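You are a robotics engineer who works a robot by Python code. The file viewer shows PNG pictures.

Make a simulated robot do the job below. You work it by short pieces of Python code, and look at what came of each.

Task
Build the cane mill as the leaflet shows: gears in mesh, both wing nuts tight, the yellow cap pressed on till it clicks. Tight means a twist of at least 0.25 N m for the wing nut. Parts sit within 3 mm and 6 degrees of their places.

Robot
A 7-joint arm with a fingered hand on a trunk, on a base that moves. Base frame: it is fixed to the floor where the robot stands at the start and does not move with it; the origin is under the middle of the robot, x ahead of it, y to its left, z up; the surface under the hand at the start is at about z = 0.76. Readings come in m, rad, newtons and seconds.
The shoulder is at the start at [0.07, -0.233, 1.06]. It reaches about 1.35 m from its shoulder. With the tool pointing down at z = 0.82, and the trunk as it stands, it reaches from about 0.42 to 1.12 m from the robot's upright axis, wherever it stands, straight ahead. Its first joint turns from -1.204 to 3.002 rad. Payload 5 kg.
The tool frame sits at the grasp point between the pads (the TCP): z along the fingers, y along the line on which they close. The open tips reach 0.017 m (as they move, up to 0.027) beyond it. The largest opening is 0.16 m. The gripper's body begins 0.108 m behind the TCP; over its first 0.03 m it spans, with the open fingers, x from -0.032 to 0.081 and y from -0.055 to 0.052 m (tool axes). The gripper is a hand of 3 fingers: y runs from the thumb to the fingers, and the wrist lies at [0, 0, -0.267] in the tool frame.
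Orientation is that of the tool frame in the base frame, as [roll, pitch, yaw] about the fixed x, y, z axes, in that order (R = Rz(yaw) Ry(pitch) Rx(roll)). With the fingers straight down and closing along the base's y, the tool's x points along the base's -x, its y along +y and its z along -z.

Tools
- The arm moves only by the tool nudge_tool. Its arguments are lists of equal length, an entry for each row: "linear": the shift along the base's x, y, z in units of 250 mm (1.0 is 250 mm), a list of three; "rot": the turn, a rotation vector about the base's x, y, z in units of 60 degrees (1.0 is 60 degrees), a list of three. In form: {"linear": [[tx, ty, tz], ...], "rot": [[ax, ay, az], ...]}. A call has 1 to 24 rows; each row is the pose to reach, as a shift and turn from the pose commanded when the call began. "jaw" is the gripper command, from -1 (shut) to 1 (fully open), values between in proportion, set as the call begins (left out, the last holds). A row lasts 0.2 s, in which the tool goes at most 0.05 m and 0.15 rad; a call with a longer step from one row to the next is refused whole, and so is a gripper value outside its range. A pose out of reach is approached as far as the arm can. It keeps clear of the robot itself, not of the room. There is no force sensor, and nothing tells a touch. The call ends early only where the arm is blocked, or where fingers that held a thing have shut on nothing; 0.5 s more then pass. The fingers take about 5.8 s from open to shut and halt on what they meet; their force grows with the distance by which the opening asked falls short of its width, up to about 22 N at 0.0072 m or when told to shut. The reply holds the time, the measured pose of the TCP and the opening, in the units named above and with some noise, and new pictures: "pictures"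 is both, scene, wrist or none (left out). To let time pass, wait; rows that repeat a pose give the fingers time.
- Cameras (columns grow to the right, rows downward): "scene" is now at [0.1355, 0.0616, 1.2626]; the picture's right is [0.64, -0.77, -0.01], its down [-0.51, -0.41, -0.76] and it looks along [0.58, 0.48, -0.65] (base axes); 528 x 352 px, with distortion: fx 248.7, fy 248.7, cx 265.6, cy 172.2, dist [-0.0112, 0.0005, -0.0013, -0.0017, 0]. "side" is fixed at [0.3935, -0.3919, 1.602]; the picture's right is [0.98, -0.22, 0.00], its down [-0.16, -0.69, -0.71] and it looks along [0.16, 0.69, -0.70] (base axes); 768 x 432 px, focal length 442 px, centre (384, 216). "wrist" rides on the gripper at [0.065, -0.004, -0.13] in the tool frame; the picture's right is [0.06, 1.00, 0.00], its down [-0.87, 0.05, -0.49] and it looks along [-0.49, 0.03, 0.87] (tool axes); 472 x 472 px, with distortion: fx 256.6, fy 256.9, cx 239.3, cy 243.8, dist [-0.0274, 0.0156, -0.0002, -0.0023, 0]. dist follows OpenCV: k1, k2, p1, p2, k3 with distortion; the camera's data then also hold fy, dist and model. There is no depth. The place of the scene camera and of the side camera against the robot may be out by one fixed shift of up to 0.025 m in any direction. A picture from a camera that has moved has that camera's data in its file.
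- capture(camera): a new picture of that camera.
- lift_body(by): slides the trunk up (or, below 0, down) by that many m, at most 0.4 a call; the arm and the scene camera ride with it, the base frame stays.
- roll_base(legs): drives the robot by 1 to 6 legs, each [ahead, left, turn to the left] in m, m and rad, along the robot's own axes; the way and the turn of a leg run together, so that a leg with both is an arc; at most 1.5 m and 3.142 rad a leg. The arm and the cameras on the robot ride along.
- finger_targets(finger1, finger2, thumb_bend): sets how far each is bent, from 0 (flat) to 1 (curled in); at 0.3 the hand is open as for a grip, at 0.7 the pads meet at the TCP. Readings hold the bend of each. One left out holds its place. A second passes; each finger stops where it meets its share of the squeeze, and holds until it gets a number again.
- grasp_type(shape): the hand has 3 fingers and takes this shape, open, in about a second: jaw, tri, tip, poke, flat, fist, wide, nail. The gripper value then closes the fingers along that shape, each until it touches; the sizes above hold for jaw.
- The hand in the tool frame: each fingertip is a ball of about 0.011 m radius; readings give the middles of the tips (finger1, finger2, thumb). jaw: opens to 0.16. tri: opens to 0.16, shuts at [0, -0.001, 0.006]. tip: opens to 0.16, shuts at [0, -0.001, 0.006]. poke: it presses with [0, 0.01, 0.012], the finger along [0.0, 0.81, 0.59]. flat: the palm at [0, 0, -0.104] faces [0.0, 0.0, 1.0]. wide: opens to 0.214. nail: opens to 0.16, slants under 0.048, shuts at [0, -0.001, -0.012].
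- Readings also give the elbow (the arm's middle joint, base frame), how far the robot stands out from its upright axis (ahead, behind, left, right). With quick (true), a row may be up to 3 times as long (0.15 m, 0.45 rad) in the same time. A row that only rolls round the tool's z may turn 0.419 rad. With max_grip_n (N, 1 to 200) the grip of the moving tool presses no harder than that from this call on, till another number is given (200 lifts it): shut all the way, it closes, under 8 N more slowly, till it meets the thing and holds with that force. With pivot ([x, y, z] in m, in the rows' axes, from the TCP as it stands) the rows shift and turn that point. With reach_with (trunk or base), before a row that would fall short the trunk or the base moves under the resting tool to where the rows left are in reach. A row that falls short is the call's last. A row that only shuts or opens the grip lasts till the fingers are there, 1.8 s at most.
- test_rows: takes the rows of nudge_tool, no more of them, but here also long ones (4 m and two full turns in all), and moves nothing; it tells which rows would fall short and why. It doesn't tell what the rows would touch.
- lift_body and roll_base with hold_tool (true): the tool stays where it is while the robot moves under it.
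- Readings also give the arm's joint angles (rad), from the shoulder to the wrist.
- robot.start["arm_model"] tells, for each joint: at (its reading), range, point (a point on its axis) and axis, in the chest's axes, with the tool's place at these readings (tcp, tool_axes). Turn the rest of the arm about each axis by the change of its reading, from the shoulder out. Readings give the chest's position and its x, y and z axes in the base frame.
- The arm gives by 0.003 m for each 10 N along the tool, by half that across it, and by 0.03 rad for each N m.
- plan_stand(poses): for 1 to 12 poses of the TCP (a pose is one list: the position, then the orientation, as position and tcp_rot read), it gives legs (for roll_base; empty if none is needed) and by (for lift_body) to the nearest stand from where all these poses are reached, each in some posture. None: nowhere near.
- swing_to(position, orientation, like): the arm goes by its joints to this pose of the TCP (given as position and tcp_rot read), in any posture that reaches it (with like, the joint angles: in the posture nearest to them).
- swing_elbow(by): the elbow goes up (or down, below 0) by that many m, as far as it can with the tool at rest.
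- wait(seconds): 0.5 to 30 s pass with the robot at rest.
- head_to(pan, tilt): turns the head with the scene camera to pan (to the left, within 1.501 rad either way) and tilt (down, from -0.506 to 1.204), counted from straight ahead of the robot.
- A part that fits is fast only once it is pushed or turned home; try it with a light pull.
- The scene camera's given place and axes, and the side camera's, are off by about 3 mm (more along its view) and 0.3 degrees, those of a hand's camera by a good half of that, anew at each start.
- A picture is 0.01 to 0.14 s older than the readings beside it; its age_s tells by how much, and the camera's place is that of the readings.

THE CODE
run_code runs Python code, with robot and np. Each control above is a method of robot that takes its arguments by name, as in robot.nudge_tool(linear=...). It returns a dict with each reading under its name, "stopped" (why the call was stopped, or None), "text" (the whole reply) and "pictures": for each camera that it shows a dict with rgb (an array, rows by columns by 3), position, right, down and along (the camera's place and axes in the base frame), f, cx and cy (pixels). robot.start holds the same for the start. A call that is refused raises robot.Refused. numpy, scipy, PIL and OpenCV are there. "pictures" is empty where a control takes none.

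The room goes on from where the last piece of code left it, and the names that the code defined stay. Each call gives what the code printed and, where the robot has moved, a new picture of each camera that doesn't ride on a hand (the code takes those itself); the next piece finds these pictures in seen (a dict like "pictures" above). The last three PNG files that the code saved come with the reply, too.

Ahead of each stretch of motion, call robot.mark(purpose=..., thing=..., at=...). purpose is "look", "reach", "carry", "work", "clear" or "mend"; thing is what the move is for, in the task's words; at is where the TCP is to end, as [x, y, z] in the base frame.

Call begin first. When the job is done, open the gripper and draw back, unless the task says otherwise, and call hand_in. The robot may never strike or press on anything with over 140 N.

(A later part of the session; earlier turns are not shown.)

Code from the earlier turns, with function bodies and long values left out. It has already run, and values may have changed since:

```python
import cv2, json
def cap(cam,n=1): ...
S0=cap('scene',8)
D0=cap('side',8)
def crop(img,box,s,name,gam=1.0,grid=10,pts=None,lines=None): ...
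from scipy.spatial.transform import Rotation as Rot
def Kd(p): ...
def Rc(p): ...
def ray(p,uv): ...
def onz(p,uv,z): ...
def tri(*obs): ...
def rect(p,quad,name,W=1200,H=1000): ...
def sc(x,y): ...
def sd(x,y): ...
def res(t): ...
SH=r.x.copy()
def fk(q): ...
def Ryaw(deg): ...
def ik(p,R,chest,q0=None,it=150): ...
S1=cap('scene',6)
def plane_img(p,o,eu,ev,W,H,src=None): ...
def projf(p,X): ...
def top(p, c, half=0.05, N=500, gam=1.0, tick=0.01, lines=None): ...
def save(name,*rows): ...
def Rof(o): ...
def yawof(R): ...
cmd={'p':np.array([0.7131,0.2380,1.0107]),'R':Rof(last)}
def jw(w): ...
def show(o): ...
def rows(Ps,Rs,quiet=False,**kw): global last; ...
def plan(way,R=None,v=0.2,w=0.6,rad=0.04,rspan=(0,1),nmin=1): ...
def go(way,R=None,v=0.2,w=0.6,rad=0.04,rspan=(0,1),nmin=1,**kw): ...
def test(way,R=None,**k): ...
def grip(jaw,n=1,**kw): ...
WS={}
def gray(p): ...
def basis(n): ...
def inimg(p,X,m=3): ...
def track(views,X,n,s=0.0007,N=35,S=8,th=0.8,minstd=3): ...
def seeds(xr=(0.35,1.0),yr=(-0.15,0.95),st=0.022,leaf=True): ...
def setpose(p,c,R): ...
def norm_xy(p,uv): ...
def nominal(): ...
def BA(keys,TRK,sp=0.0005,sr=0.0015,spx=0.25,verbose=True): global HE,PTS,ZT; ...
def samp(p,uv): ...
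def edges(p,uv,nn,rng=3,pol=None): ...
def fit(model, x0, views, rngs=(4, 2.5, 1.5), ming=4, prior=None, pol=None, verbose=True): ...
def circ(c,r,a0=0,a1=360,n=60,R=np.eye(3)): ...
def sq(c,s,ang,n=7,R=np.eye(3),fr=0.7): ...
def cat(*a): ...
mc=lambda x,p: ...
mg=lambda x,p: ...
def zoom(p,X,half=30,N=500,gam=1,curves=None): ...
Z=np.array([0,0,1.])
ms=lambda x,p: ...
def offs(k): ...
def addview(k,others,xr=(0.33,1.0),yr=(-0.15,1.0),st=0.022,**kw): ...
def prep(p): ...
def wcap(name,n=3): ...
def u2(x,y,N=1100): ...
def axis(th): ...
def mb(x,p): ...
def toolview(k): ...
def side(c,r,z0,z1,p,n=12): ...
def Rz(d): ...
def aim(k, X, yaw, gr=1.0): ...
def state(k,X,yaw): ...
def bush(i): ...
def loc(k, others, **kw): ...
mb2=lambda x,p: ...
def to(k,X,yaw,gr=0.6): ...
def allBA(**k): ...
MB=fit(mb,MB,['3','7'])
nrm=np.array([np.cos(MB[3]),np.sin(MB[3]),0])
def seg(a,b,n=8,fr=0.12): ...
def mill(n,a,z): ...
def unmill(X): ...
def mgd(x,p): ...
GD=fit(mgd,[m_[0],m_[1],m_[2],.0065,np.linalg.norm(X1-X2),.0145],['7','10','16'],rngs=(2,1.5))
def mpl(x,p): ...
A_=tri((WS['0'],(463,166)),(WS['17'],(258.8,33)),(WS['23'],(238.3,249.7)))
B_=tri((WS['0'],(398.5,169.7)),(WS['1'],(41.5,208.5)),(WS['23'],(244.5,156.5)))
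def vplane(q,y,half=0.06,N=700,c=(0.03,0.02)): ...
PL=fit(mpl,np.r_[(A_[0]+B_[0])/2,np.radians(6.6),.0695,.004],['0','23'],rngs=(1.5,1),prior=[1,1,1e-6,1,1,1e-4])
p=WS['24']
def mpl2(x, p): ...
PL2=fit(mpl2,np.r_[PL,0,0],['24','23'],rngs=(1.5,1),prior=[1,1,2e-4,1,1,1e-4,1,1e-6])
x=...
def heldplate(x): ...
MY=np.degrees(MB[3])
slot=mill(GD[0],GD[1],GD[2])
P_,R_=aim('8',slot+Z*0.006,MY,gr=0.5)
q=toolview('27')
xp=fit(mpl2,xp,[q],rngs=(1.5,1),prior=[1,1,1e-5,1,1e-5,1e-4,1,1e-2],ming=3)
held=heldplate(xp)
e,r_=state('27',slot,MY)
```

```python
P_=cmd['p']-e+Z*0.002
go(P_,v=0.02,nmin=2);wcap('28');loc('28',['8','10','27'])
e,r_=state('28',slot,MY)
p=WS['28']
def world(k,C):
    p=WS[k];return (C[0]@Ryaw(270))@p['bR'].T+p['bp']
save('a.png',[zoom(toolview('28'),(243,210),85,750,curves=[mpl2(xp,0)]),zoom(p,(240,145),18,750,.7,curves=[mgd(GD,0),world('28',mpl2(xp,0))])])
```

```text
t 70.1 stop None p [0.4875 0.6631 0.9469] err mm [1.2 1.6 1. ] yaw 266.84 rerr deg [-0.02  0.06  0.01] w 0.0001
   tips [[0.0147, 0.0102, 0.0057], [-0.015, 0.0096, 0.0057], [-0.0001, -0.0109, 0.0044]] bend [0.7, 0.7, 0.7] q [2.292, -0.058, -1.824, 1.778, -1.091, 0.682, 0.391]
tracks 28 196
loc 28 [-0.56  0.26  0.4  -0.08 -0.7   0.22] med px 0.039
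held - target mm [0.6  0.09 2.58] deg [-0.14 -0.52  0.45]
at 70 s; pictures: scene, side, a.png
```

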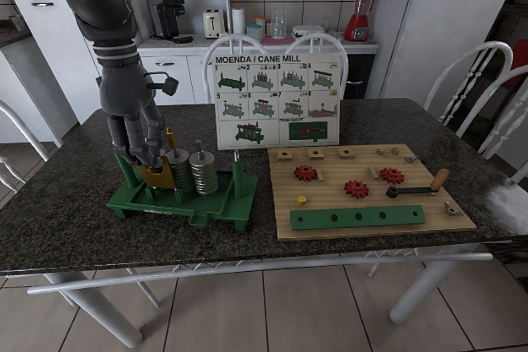

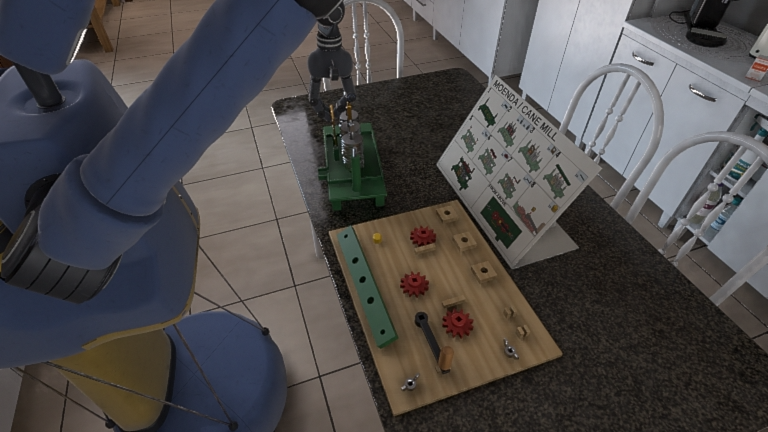

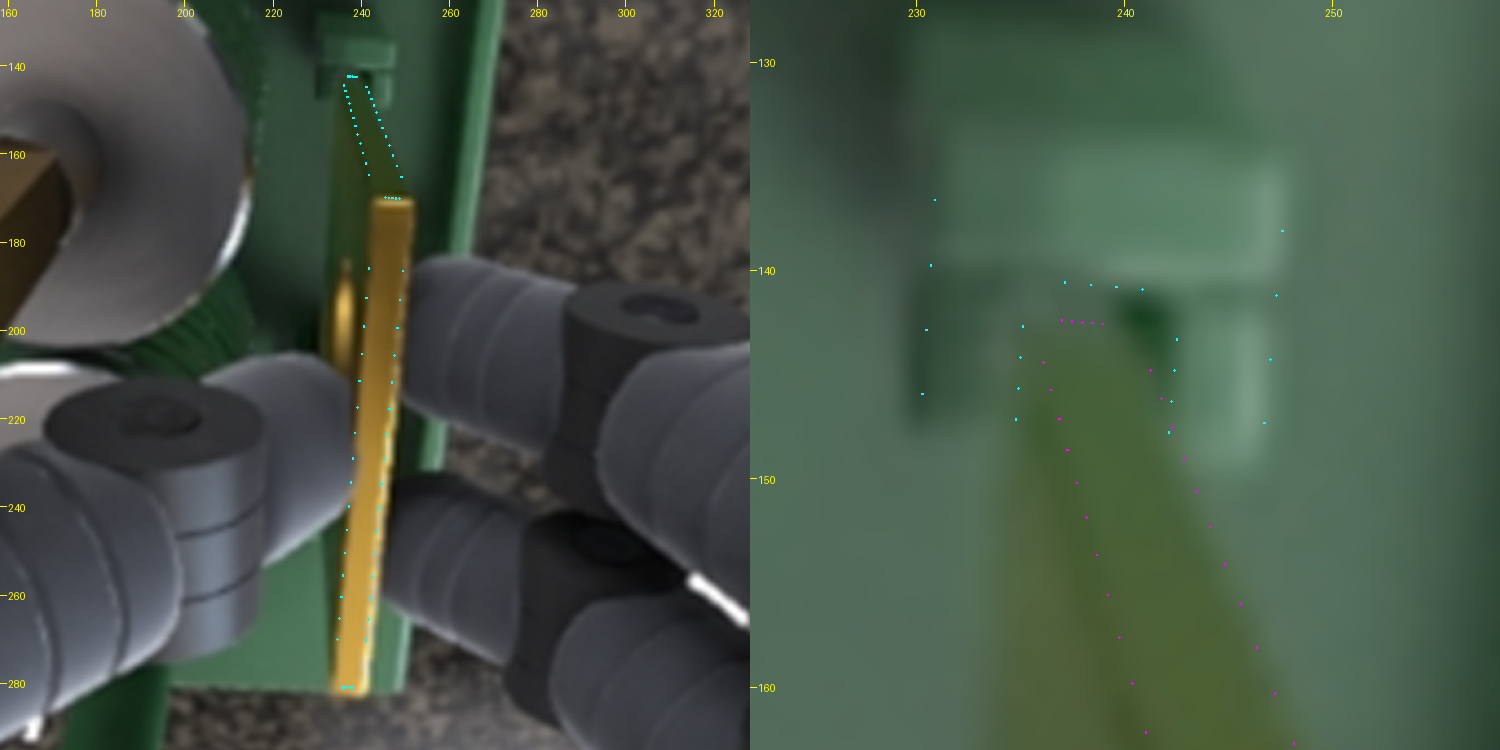

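```python
P_=cmd['p']-nrm*0.0009
go([P_-Z*0.0005,P_-Z*0.009],Rz(-0.35)@cmd['R'],v=0.015,rad=0.0003,rspan=(0,.15));wcap('29');loc('29',['8','27'])
e,r_=state('29',slot,MY)
p=WS['29']
save('a.png',[zoom(toolview('29'),(243,210),85,750,curves=[mpl2(xp,0)]),zoom(p,(240,145),18,750,.7,curves=[mgd(GD,0),world('29',mpl2(xp,0))])])
```

```text
t 71.3 stop None p [0.4849 0.6631 0.9391] err mm [-0.5  1.5  2.2] yaw 266.84 rerr deg [-0.02  0.06  0.36] w 0.0001
   tips [[0.0147, 0.0102, 0.0057], [-0.015, 0.0096, 0.0057], [-0.0001, -0.0109, 0.0044]] bend [0.7, 0.7, 0.7] q [2.279, -0.059, -1.826, 1.785, -1.087, 0.665, 0.4]
tracks 29 146
loc 29 [ 0.07 -0.2  -0.3  -0.64 -0.68 -1.19] med px 0.029
held - target mm [-0.8   0.42 -7.17] deg [-0.15 -0.55  0.44]
at 71 s; pictures: scene, side, a.png
```

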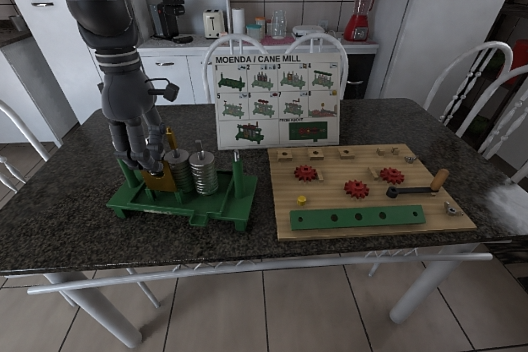

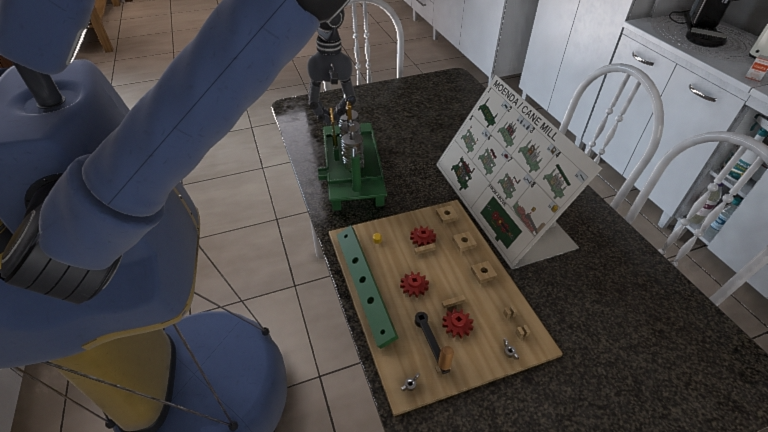

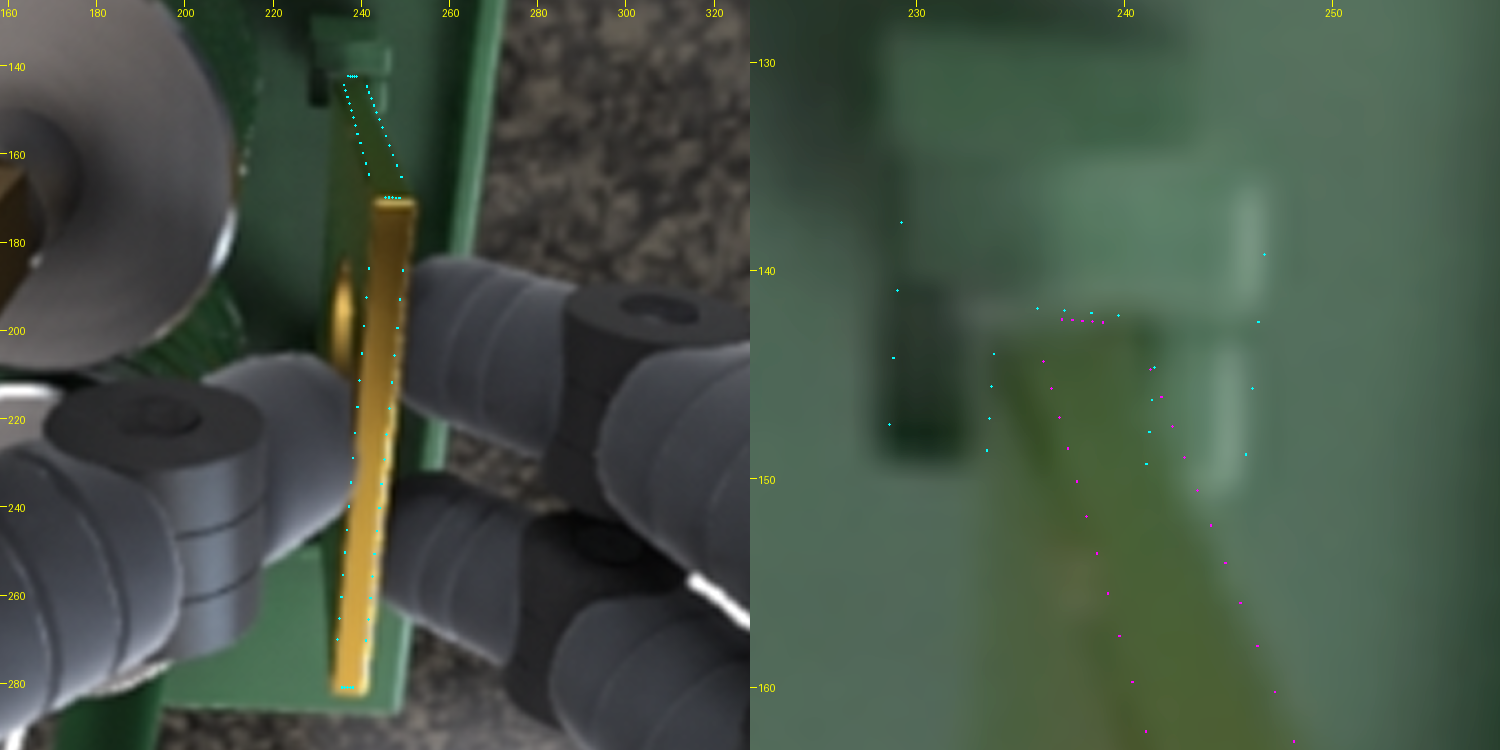

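```python
print(WS['29']['bp'])
go(cmd['p']-Z*0.0225,v=0.03);wcap('30')
robot.mark(purpose='clear',thing='feed plate',at=list(cmd['p']+Z*0.10))
go(cmd['p']-nrm*0.001,jaw=jw(0.011),nmin=4);wcap('31')
go(cmd['p']+Z*0.105-nrm*0.006,266,v=0.15,rspan=(.4,1));wcap('32');loc('32',['10','16','27'])
S2=cap('scene',4)
save('a.png',[zoom(WS[k],(243,210),110,500) for k in ['30','31']]+[zoom(S2,bush(0)+Z*.05-SH,50,500,.7)])
xs=np.r_[mill(GD[0],GD[1],0.905),MB[3],.0695,.004,0,0]
save('b.png',[zoom(WS['32'],(225,170),120,1000,curves=[mpl2(xs,0)])])
```

```text
[0.4851 0.6634 0.9383]
t 72.7 stop None p [0.4849 0.6621 0.9153] err mm [-0.5  0.5  0.9] yaw 266.84 rerr deg [-0.02  0.06  0.36] w 0.0
   tips [[0.0147, 0.0102, 0.0057], [-0.015, 0.0096, 0.0057], [0.0, -0.0118, 0.0045]] bend [0.7, 0.7, 0.7] q [2.251, -0.065, -1.836, 1.799, -1.079, 0.63, 0.412]
t 74.5 stop None p [0.4829 0.663  0.9167] err mm [-1.5  1.3  2.3] yaw 266.72 rerr deg [ 0.08 -0.18  0.25] w 0.0105
   tips [[0.015, 0.0152, 0.0068], [-0.0149, 0.0156, 0.0068], [0.0008, -0.0172, 0.0038]] bend [0.68, 0.67, 0.67] q [2.253, -0.065, -1.834, 1.801, -1.079, 0.628, 0.414]
t 76.0 stop None p [0.4776 0.6641 1.0213] err mm [-0.8  2.   1.9] yaw 265.98 rerr deg [ 0.28 -0.17 -0.02] w 0.0096
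   tips [[0.0151, 0.016, 0.0058], [-0.0156, 0.0169, 0.0065], [0.0007, -0.0186, 0.0055]] bend [0.67, 0.67, 0.68] q [2.388, -0.044, -1.777, 1.758, -1.14, 0.745, 0.384]
tracks 32 192
loc 32 [-0.16 -0.85 -0.26 -0.98  0.7   1.32] med px 0.017
at 76 s; pictures: scene, side, a.png, b.png
```

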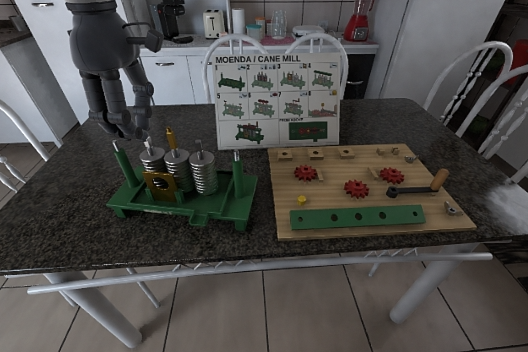

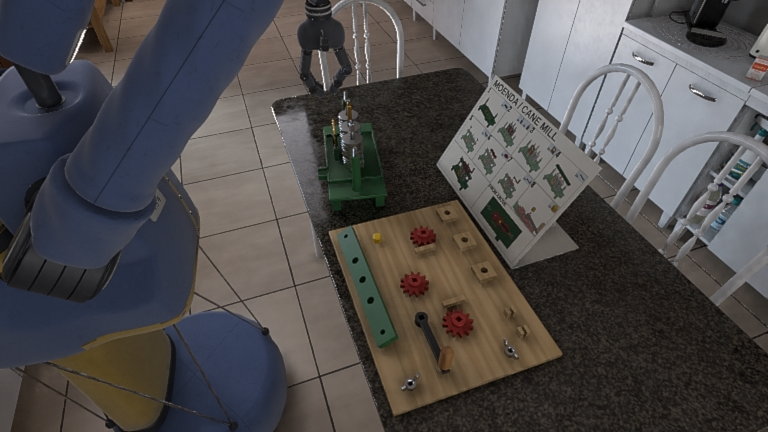

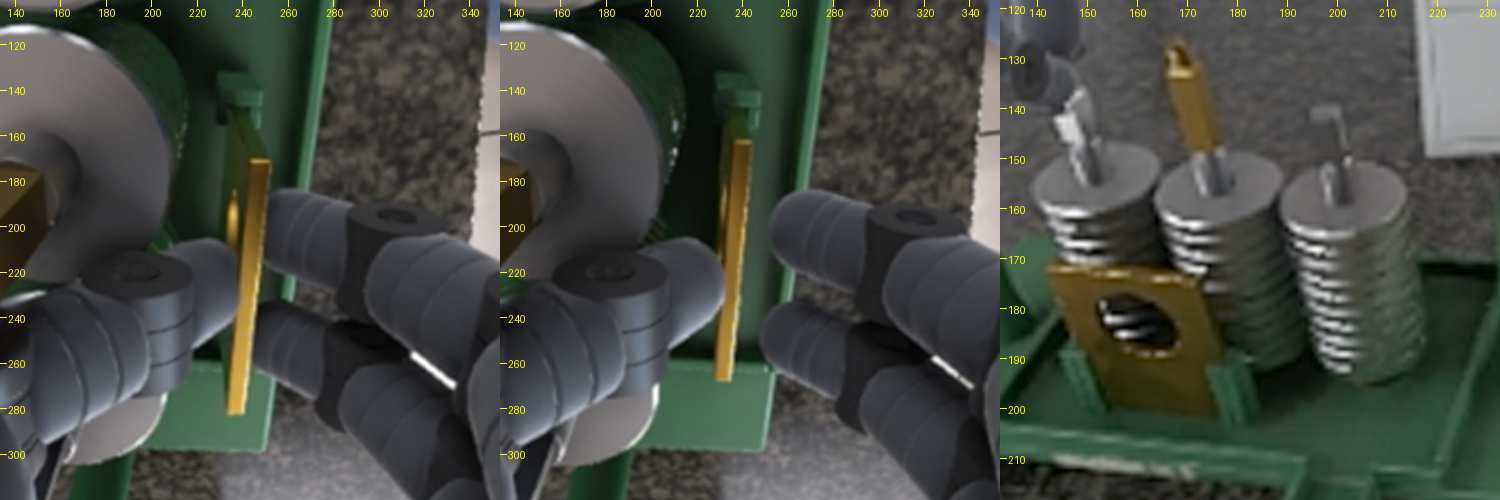

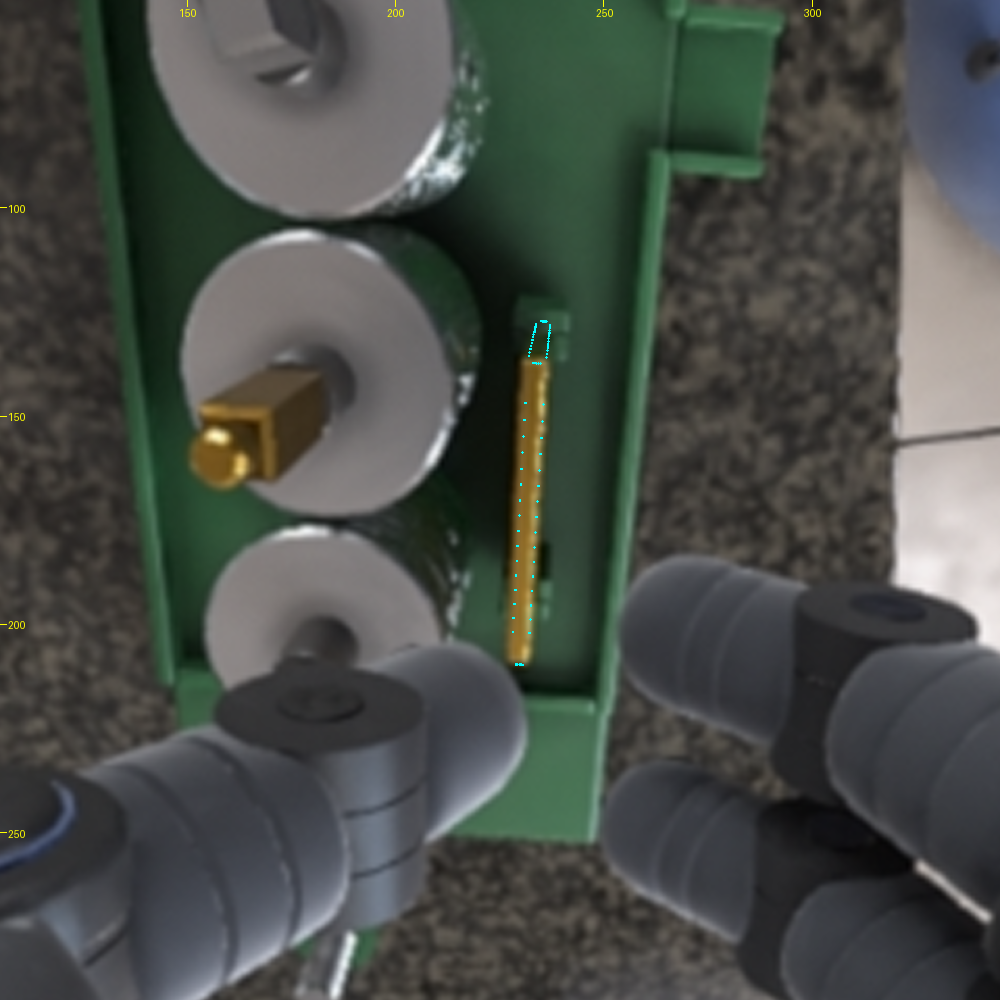

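```python
xs=fit(mpl,xs[:6],['31','32'],rngs=(2,1),prior=[1,1,1,1,1e-5,1e-4]);print('plate',unmill(xs[:3]),np.degrees(xs[3]))
u=lambda x,y:u2(x,y,1000)
SR=tri((WS['20'],u(552,107)),(WS['22'],u(539,153)));SL=tri((WS['8'],u2(541,845)),(WS['16'],u(506,661)),(WS['22'],u(487,779)),(WS['7'],u2(756,728)))
print(SR,unmill(SR[0]),SL,unmill(SL[0]))
xr=fit(mc,np.r_[SR[0],.0055],['20','21','22'],rngs=(3,1.5));print(unmill(xr[:3]))
xr2=fit(mc,np.r_[xr[:2],.92,.012],['20','21','22'],rngs=(3,1.5),ming=1.5);print(unmill(xr2[:3]))
save('a.png',[zoom(WS[k],xr[:3]-Z*.01,40,500,.8,curves=[mc(xr,0),mc(xr2,0)]) for k in ['20','21','22']],[zoom(WS[k],SL[0]-Z*.01,30,500,.8,curves=[circ(mill(0,.14,z),r) for z,r in[(xr[2],xr[3]),(xr2[2],xr2[3])]]) for k in ['8','16','22']])
robot.mark(purpose='reach',thing='top bar',at=[0.476,0.21,0.796])
P_,R_=to('32',[0.476,0.21,0.87],276.3,gr=0.3)
go([[0.47,0.42,1.015],P_+Z*.08,P_],R_,v=0.25,rad=0.08,jaw=jw(0.065));wcap('33');loc('33',['2','3','6','11','17','23','22','32'])
save('b.png',[zoom(WS['33'],(236,236),236,1000,gam=.8)])
```

```text
fit [0.4854, 0.66246, 0.90513, -0.07563, 0.0695, 0.004] n [26, 20] med 0.11
plate [-0.045   0.0284  0.9051] -4.333169047097663
(array([0.5176, 0.4945, 0.9583]), [0.0002, 0.0002]) [ 0.0005 -0.1364  0.9583] (array([0.5394, 0.7665, 0.948 ]), [0.0005, 0.001, 0.0003, 0.0005]) [0.0005 0.1365 0.948 ]
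fit [0.51779, 0.49547, 0.96274, 0.00506] n [28, 15, 54] med 0.31
[ 0.0007 -0.1355  0.9627]
fit [0.51754, 0.49479, 0.91622, 0.01229] n [33, 25, 31] med 0.34
[ 0.0005 -0.1362  0.9162]
t 79.1 stop None p [0.477  0.209  0.8691] err mm [0.3 0.4 0.5] yaw 276.29 rerr deg [0.05 0.12 0.  ] w 0.0638
   tips [[0.0152, 0.042, 0.0075], [-0.0149, 0.0426, 0.007], [0.0001, -0.0447, 0.0048]] bend [0.54, 0.54, 0.54] q [2.351, 0.717, -2.11, 2.349, -1.183, 0.41, -0.129]
tracks 33 10
loc 33 [-0.29  0.12  0.05  0.2   0.55  0.45] med px 0.049
at 79 s; pictures: scene, side, a.png, b.png
```

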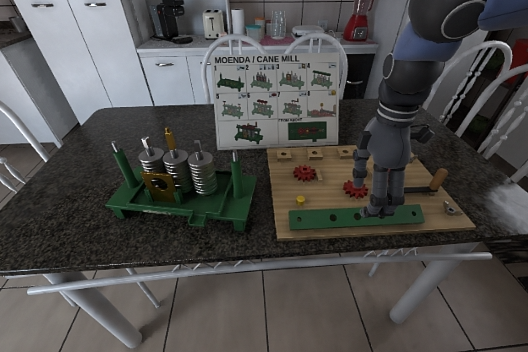

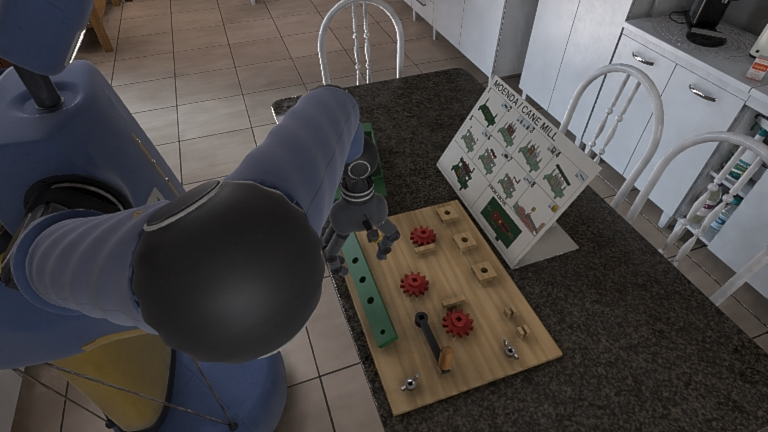

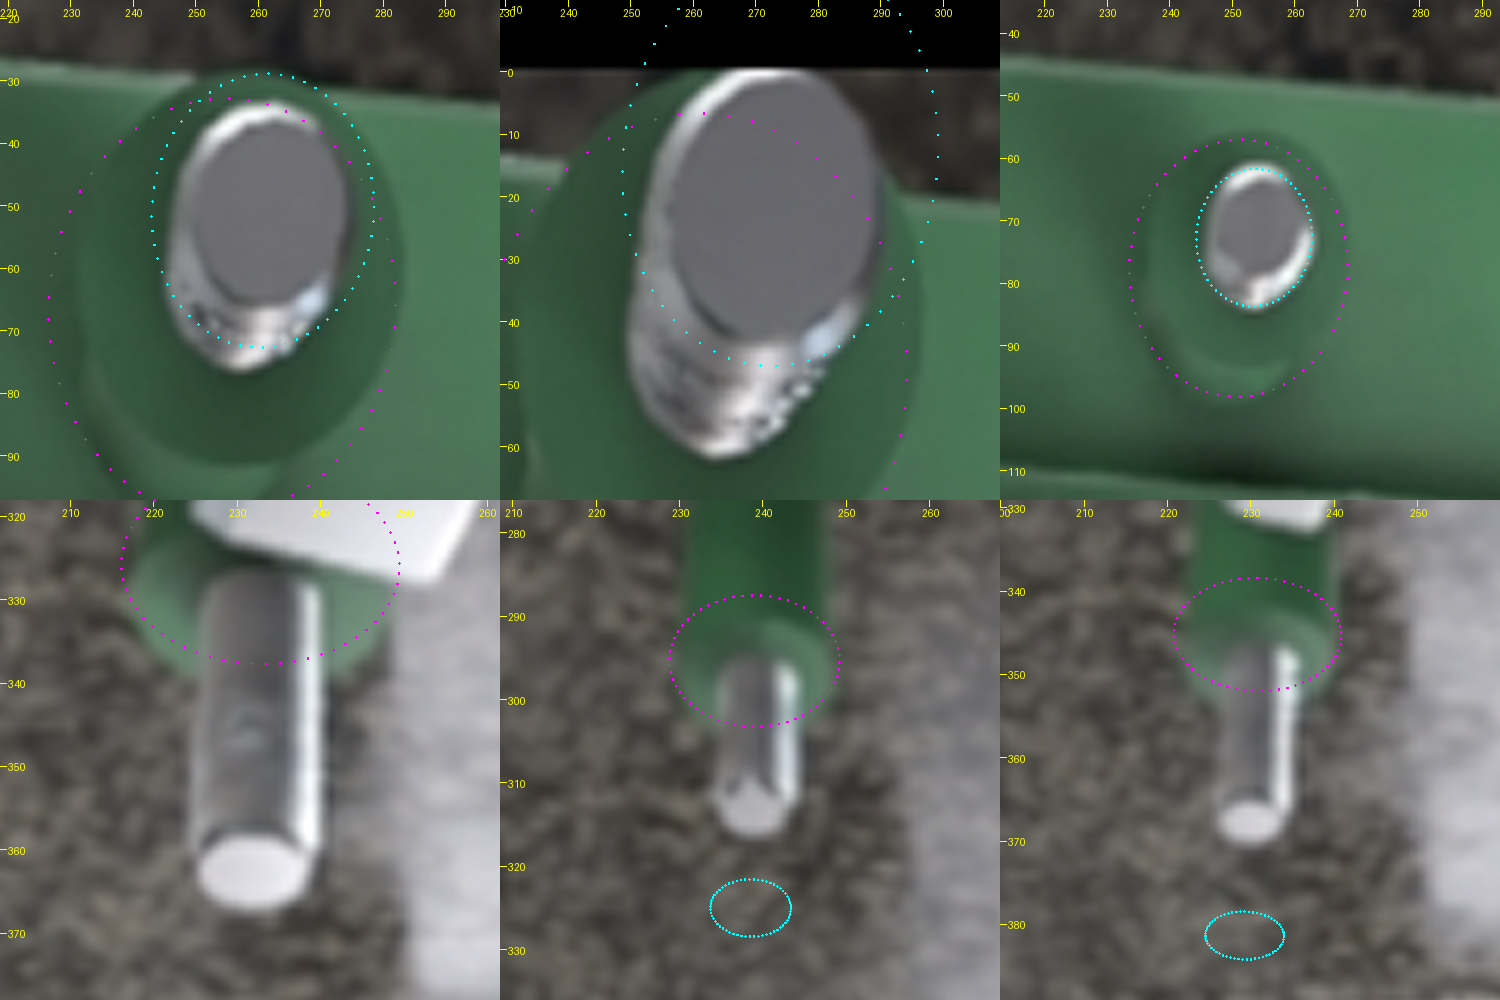

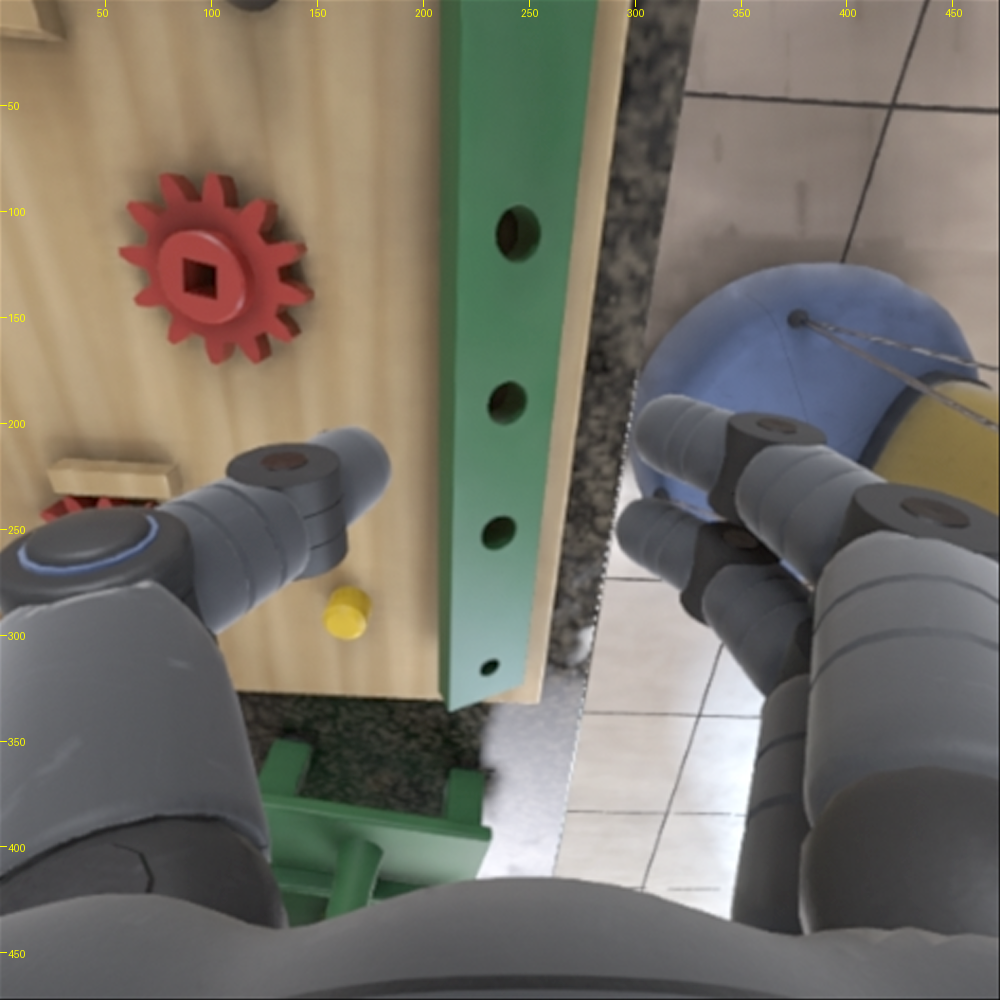

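```python
def Rbar(x): return Rot.from_euler('ZXY',[x[3],x[4],x[5]]).as_matrix()
def mbar(x,p,holes=(-.1365,-.058,0,.058,.1365),edge=True,yr=(-.15,.15)):
    c=x[:3];R=Rbar(x);n,u_,k=R.T;w=x[6]/2
    o=[circ(c+u_*a,x[7] if abs(a)<.1 else x[8],n=24,R=R) for a in holes]
    if edge: o+=[seg(c+u_*yr[0]+n*w*s,c+u_*yr[1]+n*w*s,30,0) for s in(-1,1)]
    return cat(*o)
for nm,a,b in [('h1',u(489,667),(1080/2.4-.5,245/2.4-.5)),('h2',u(498,533),(1062/2.4-.5,53/2.4-.5)),('cTop+',u(450,711),(1056/2.4-.5,311/2.4-.5)),('cTop-',u(523,685),(1109/2.4-.5,269/2.4-.5)),('cBot+',u(441,692),(1026/2.4-.5,314/2.4-.5)),('boardc',u(540,702),(1119/2.4-.5,313/2.4-.5))]:
    print(nm,tri((WS['33'],a),(WS['2'],b)))
c0=onz(WS['33'],u(507,402),0.794)
XB=fit(mbar,np.r_[c0,np.radians([6.2,0,-24]),.044,.008,.005],['33','2'],rngs=(5,3,1.5));print(np.degrees(XB[3:6]))
save('a.png',[zoom(WS['2'],(430,75),70,500,.7,curves=[mbar(XB,0)]),zoom(WS['3'],(440,150),45,500,.7),zoom(WS['11'],(440,195),45,500,.7)],[zoom(WS['33'],(230,290),60,500,.8,curves=[mbar(XB,0)]),zoom(D0,(385,330),25,500,.6),zoom(WS['17'],(440,215),45,500,.7)])
```

```text
h1 (array([0.4626, 0.3466, 0.7966]), [0.0003, 0.0003])
h2 (array([0.4712, 0.2669, 0.7971]), [0.0002, 0.0002])
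cTop+ (array([0.479 , 0.3709, 0.8057]), [0.0002, 0.0002])
cTop- (array([0.4411, 0.3667, 0.786 ]), [0.0001, 0.0001])
cBot+ (array([0.4852, 0.3713, 0.7932]), [0.0006, 0.0006])
boardc (array([0.4241, 0.3969, 0.7693]), [0.0005, 0.0005])
fit [0.47686, 0.20939, 0.79766, 0.10867, 0.00745, -0.42198, 0.04209, 0.00832, 0.00513] n [149, 60] med 0.16
[  6.2263   0.4271 -24.1779]
at 79 s; pictures: a.png
```

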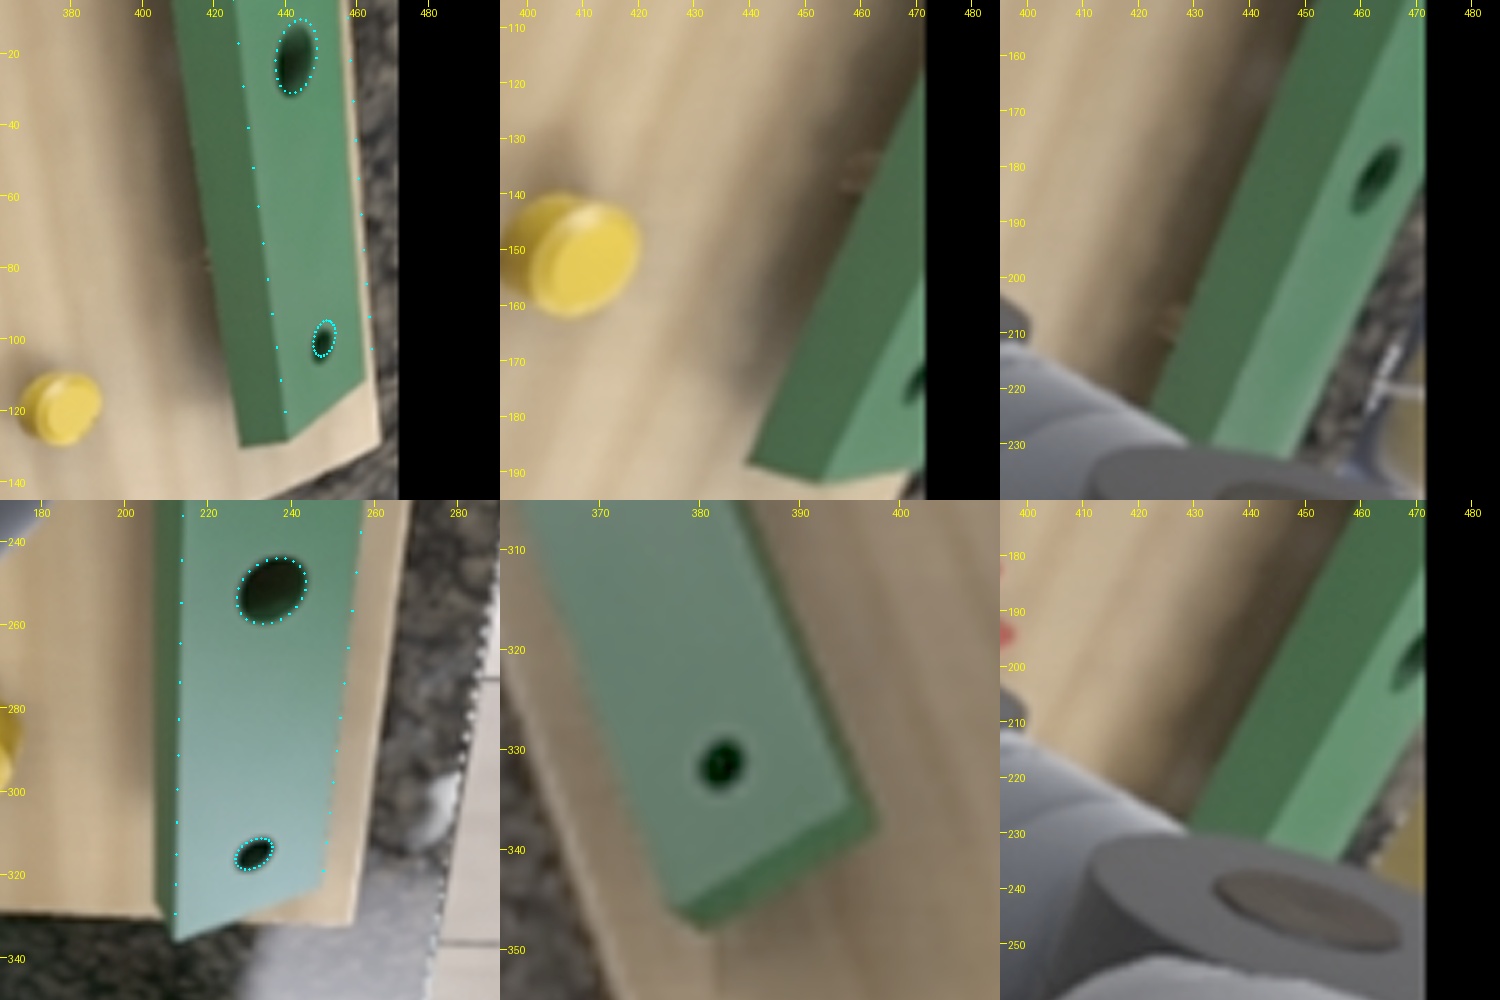

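```python
def mbar2(x,p):
    c=x[:3];R=Rbar(x);n,u_,k=R.T;w=x[6]/2;L=x[9]/2;t=x[10]
    o=[circ(c+u_*a,x[7] if abs(a)<.1 else x[8],n=24,R=R) for a in (-.058,0,.058,x[11])]
    o+=[seg(c-u_*L+n*w*s,c+u_*L+n*w*s,30,0.02) for s in(-1,1)]
    o+=[seg(c-u_*L+n*w-k*t,c+u_*L+n*w-k*t,30,0.02),seg(c+u_*L+n*w,c+u_*L-n*w,16),seg(c+u_*L+n*w,c+u_*L+n*w-k*t,8)]
    return cat(*o)
XB=fit(mbar2,np.r_[XB[:3],np.radians([6.2,0,-26]),.042,.008,.005,.32,.014,.1365],['33','2','3','11'],rngs=(3,2,1.2),prior=[1,1,1,1,.001,1,1,1,1,1,1,1]);print(np.degrees(XB[3:6]))
n_,u_,k_=Rbar(XB).T
print('low top',XB[:3]-n_*XB[6]/2,'low bottom',XB[:3]-n_*XB[6]/2-k_*XB[10])
print([onz(WS['33'],u(*q_),0.768) for q_ in [(629,0),(598,250),(540,702)]])
save('a.png',[zoom(WS['2'],(430,75),70,500,.7,curves=[mbar2(XB,0)]),zoom(WS['33'],(230,290),60,500,.8,curves=[mbar2(XB,0)]),zoom(WS['33'],(240,150),60,500,.6,curves=[mbar2(XB,0)])])
crop(S1,(270,190,440,245),9,'b.png',.7)
crop(S0,(240,180,400,275),9,'c.png',.7)
```

```text
fit [0.47677, 0.20964, 0.79675, 0.10917, -2e-05, -0.48797, 0.04374, 0.00852, 0.00524, 0.31966, 0.01567, 0.13844] n [196, 107, 42, 83] med 0.1
[  6.2552  -0.0012 -27.9585]
low top [0.4576 0.2075 0.7865] low bottom [0.4649 0.2083 0.7727]
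[array([0.4598, 0.08  , 0.768 ]), array([0.4517, 0.1521, 0.768 ]), array([0.4242, 0.3978, 0.768 ])]
at 79 s; pictures: a.png, b.png, c.png
```

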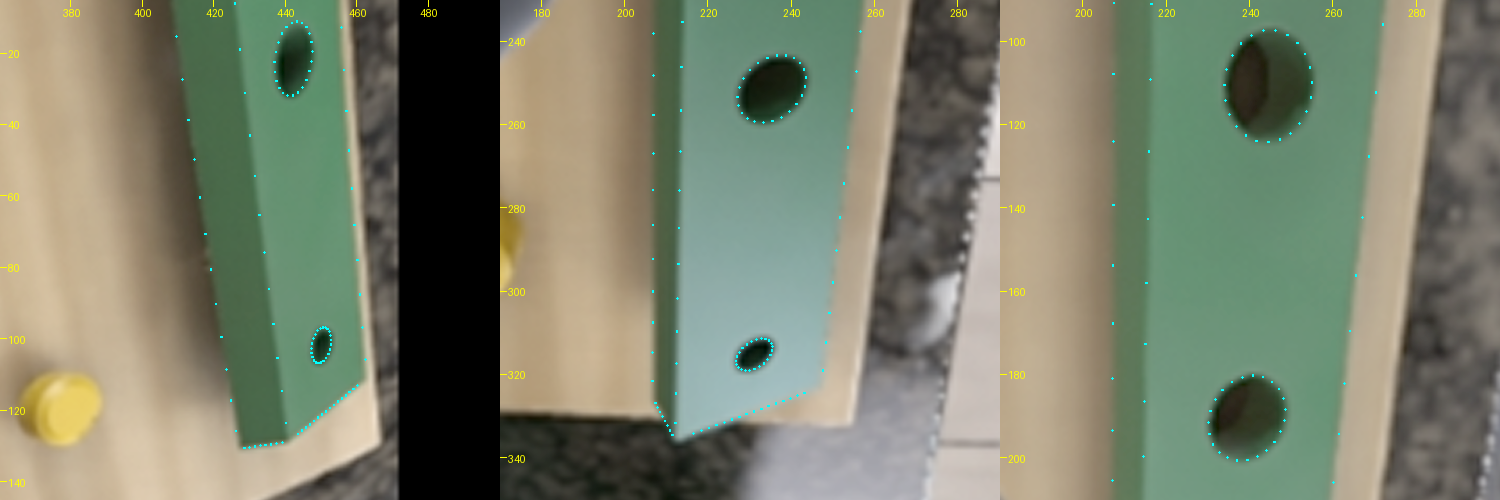

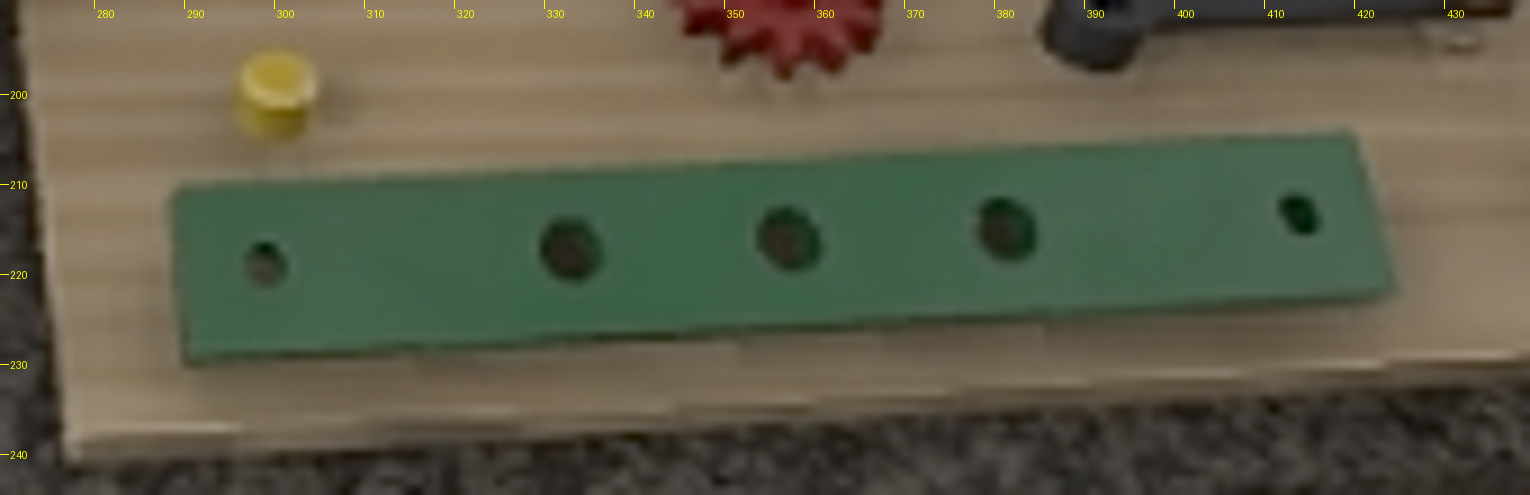

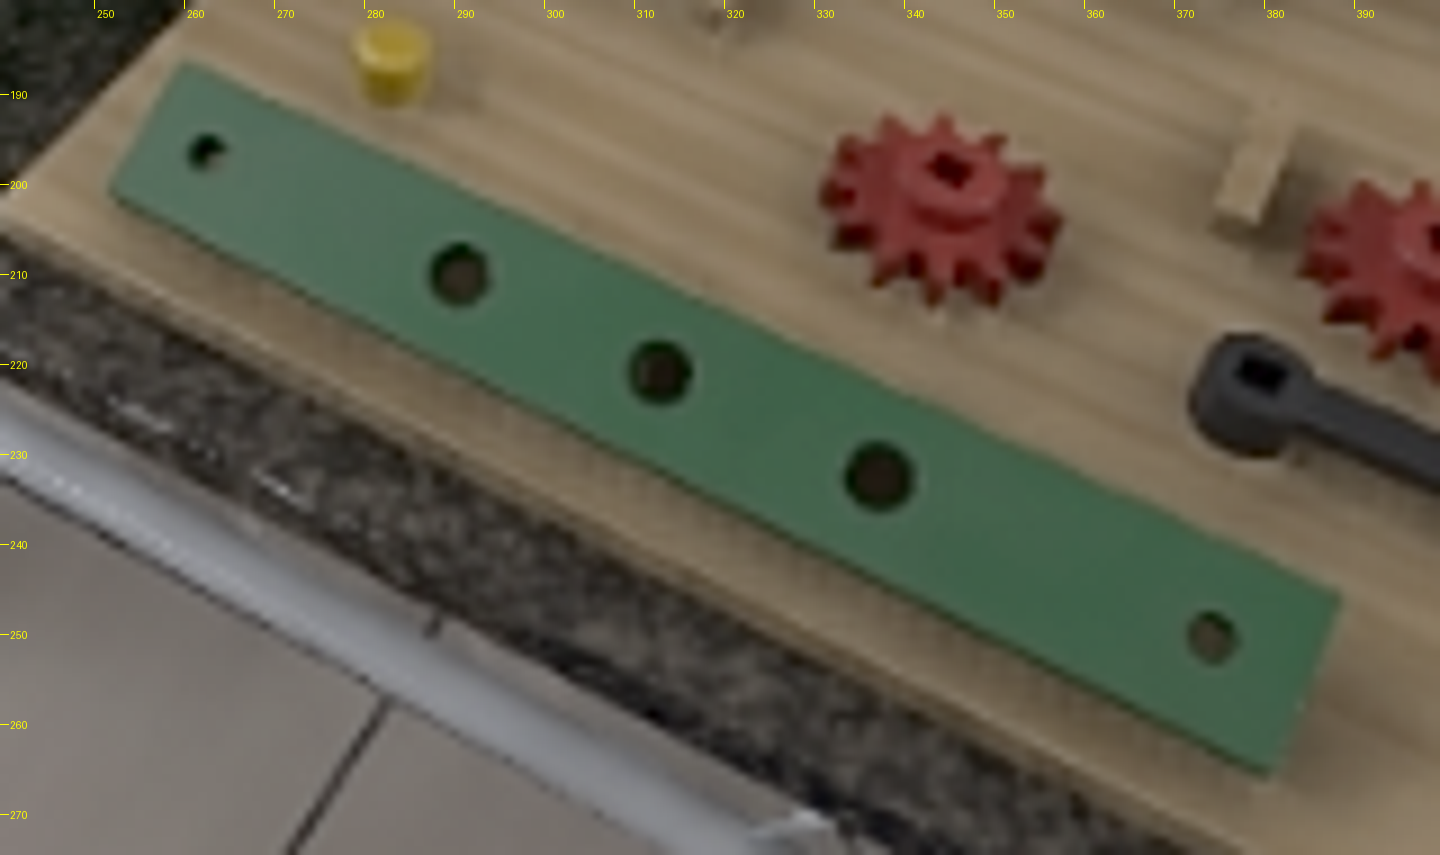

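```python
def sweep(a,b,c,zs,half=0.03,s=0.0006):
    out=[];N=int(2*half/s)
    for z in zs:
        im=[plane_img(WS[k],[c[0],c[1],z],[s,0,0],[0,s,0],N,N,gray(WS[k])) for k in(a,b)]
        im=[cv2.GaussianBlur(g,(0,0),1.5)-cv2.GaussianBlur(g,(0,0),8) for g in im];out.append(np.corrcoef(im[0].ravel(),im[1].ravel())[0,1])
    return round(zs[int(np.argmax(out))],4),round(max(out),3)
zs=np.arange(.762,.778,.0002)
for b_ in ['1','2','11']: print(b_,sweep('33',b_,(0.575,0.262),zs,.024))
print(sweep('1','17',(0.70,0.15),zs,.02),sweep('0','23',(0.69,0.0),zs,.018),sweep('1','23',(0.70,0.02),zs,.015))
for tl in (20,22):
    Rg=Rot.from_rotvec(u_*np.radians(-tl)).as_matrix()@Ryaw(270+np.degrees(XB[3]))
    print(Rg[:,2],test([XB[:3]-Rg[:,2]*.04,XB[:3]],Rg))
```

```text
1 (np.float64(0.7742), np.float64(0.128))
2 (np.float64(0.7742), np.float64(0.214))
11 (np.float64(0.7738), np.float64(0.211))
(np.float64(0.7726), np.float64(0.945)) (np.float64(0.7724), np.float64(0.985)) (np.float64(0.7728), np.float64(0.985))
[ 0.34    0.0373 -0.9397] would fall short: row 3, 4 (row 3: joint 4 at its end (1 is at the shoulder); short by 0.012 m and 0.052 rad; the last pose is in reach with the trunk moved by -0.15 m; with reach_with the robot looks for a place from which the rows are in reach)
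fingertips at the last pose, as now bent (base frame): [[0.441, 0.192, 0.777], [0.438, 0.222, 0.777], [0.52, 0.216, 0.808]]
[ 0.3724  0.0408 -0.9272] would fall short: row 4, 5 (row 4: joint 3, 4 at its end (1 is at the shoulder); short by 0.018 m and 0.122 rad; the last pose is in reach with the trunk moved by 0.15 m; with reach_with the robot looks for a place from which the rows are in reach)
fingertips at the last pose, as now bent (base frame): [[0.442, 0.192, 0.775], [0.439, 0.222, 0.775], [0.52, 0.216, 0.81]]
at 79 s; pictures: scene, side
```

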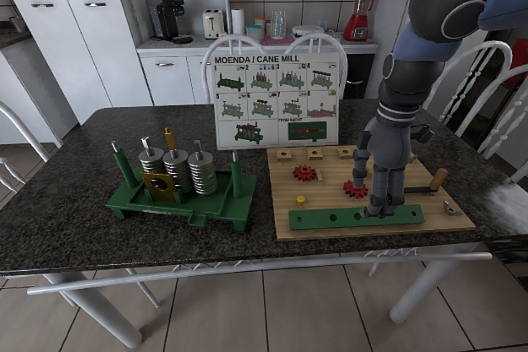

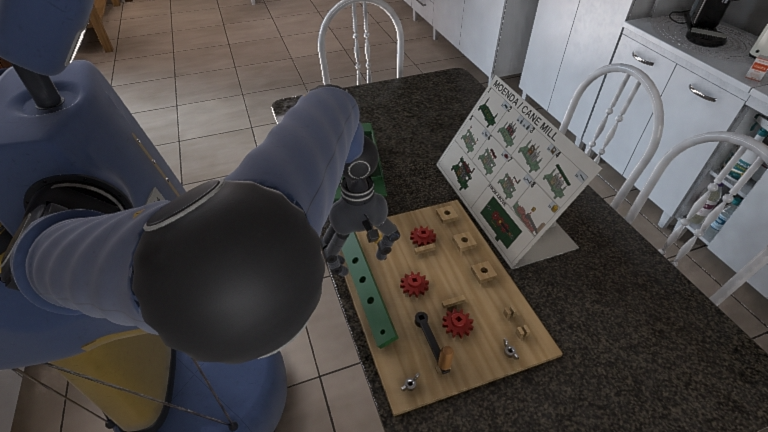

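```python
ZB=0.7726
print('prop',tri((WS['2'],(418,78)),(WS['3'],(459,138)),(WS['11'],(425.5,208))))
xf=fit(lambda x,p:cat(*[circ(np.r_[bush(i)[:2],x[0]],.016,-110,-10,20) for i in(-1,0,1)]),[0.8175],['3'],rngs=(3,1.5));print('tray floor',xf)
Rg=Rot.from_rotvec(u_*np.radians(-20)).as_matrix()@Ryaw(270+np.degrees(XB[3]))
for chest in [(-0.125,0.43,1.06),(-0.135,0.45,1.06)]:
    print(chest)
    for p_,R in [(XB[:3],Rg),(XB[:3]-Rg[:,2]*.03,Rg),([0.539,0.767,0.95],Ryaw(270)),([0.539,0.767,1.03],Ryaw(270)),([0.528,0.63,1.06],Ryaw(270)),([0.517,-0.035,0.79],Ryaw(270)),([0.517,-0.035,0.88],Ryaw(270)),([0.73,-0.015,0.79],Ryaw(270)),([0.58,0.05,0.79],Ryaw(270))]:
        q,e,el=ik(p_,R,np.array(chest));print('  ',np.round(p_,2),np.round(q,2),round(e,4))
save('a.png',[zoom(WS['2'],(418,78),15,500,.45),zoom(WS['3'],(455,138),15,500,.45),zoom(WS['11'],(425.5,208),15,500,.45)])
```

```text
prop (array([0.4806, 0.313 , 0.7734]), [0.0014, 0.0015, 0.0006])
fit [0.81571] n [58] med 0.08
tray floor [0.8157]
(-0.125, 0.43, 1.06)
   [0.48 0.21 0.8 ] [ 2.15  0.86 -2.09  2.43 -1.19 -0.15 -0.17] 0.0
   [0.47 0.21 0.82] [ 2.21  0.86 -2.08  2.45 -1.2  -0.08 -0.15] 0.0
   [0.54 0.77 0.95] [ 2.28 -0.24 -1.98  1.41 -1.07  0.77  0.13] 0.0
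   [0.54 0.77 1.03] [ 2.4  -0.25 -2.01  1.35 -1.07  0.92  0.09] 0.0
   [0.53 0.63 1.06] [ 2.45 -0.01 -2.    1.61 -1.08  0.87  0.07] 0.0
   [ 0.52 -0.04  0.79] [ 2.25  1.09 -2.29  2.   -1.36  0.24 -0.75] 0.0
   [ 0.52 -0.04  0.88] [ 2.46  1.03 -2.38  1.98 -1.4   0.38 -0.77] 0.0
   [ 0.73 -0.02  0.79] [ 2.06  0.74 -2.28  1.45 -1.26  0.4  -0.93] 0.0
   [0.58 0.05 0.79] [ 2.17  0.89 -2.25  1.92 -1.27  0.28 -0.63] 0.0
(-0.135, 0.45, 1.06)
   [0.48 0.21 0.8 ] [ 2.14  0.91 -2.08  2.4  -1.2  -0.14 -0.24] 0.0
   [0.47 0.21 0.82] [ 2.21  0.91 -2.08  2.43 -1.22 -0.08 -0.22] 0.0
   [0.54 0.77 0.95] [ 2.28 -0.21 -1.99  1.43 -1.08  0.76  0.11] 0.0
   [0.54 0.77 1.03] [ 2.39 -0.22 -2.02  1.37 -1.07  0.91  0.07] 0.0
   [0.53 0.63 1.06] [ 2.45  0.02 -2.02  1.62 -1.09  0.86  0.04] 0.0
   [ 0.52 -0.04  0.79] [ 2.25  1.1  -2.29  1.95 -1.37  0.24 -0.8 ] 0.0
   [ 0.52 -0.04  0.88] [ 2.45  1.04 -2.4   1.93 -1.41  0.38 -0.82] 0.0
   [ 0.73 -0.02  0.79] [ 2.06  0.74 -2.29  1.39 -1.26  0.42 -0.98] 0.0
   [0.58 0.05 0.79] [ 2.17  0.91 -2.26  1.88 -1.28  0.29 -0.68] 0.0
at 79 s; pictures: a.png
```

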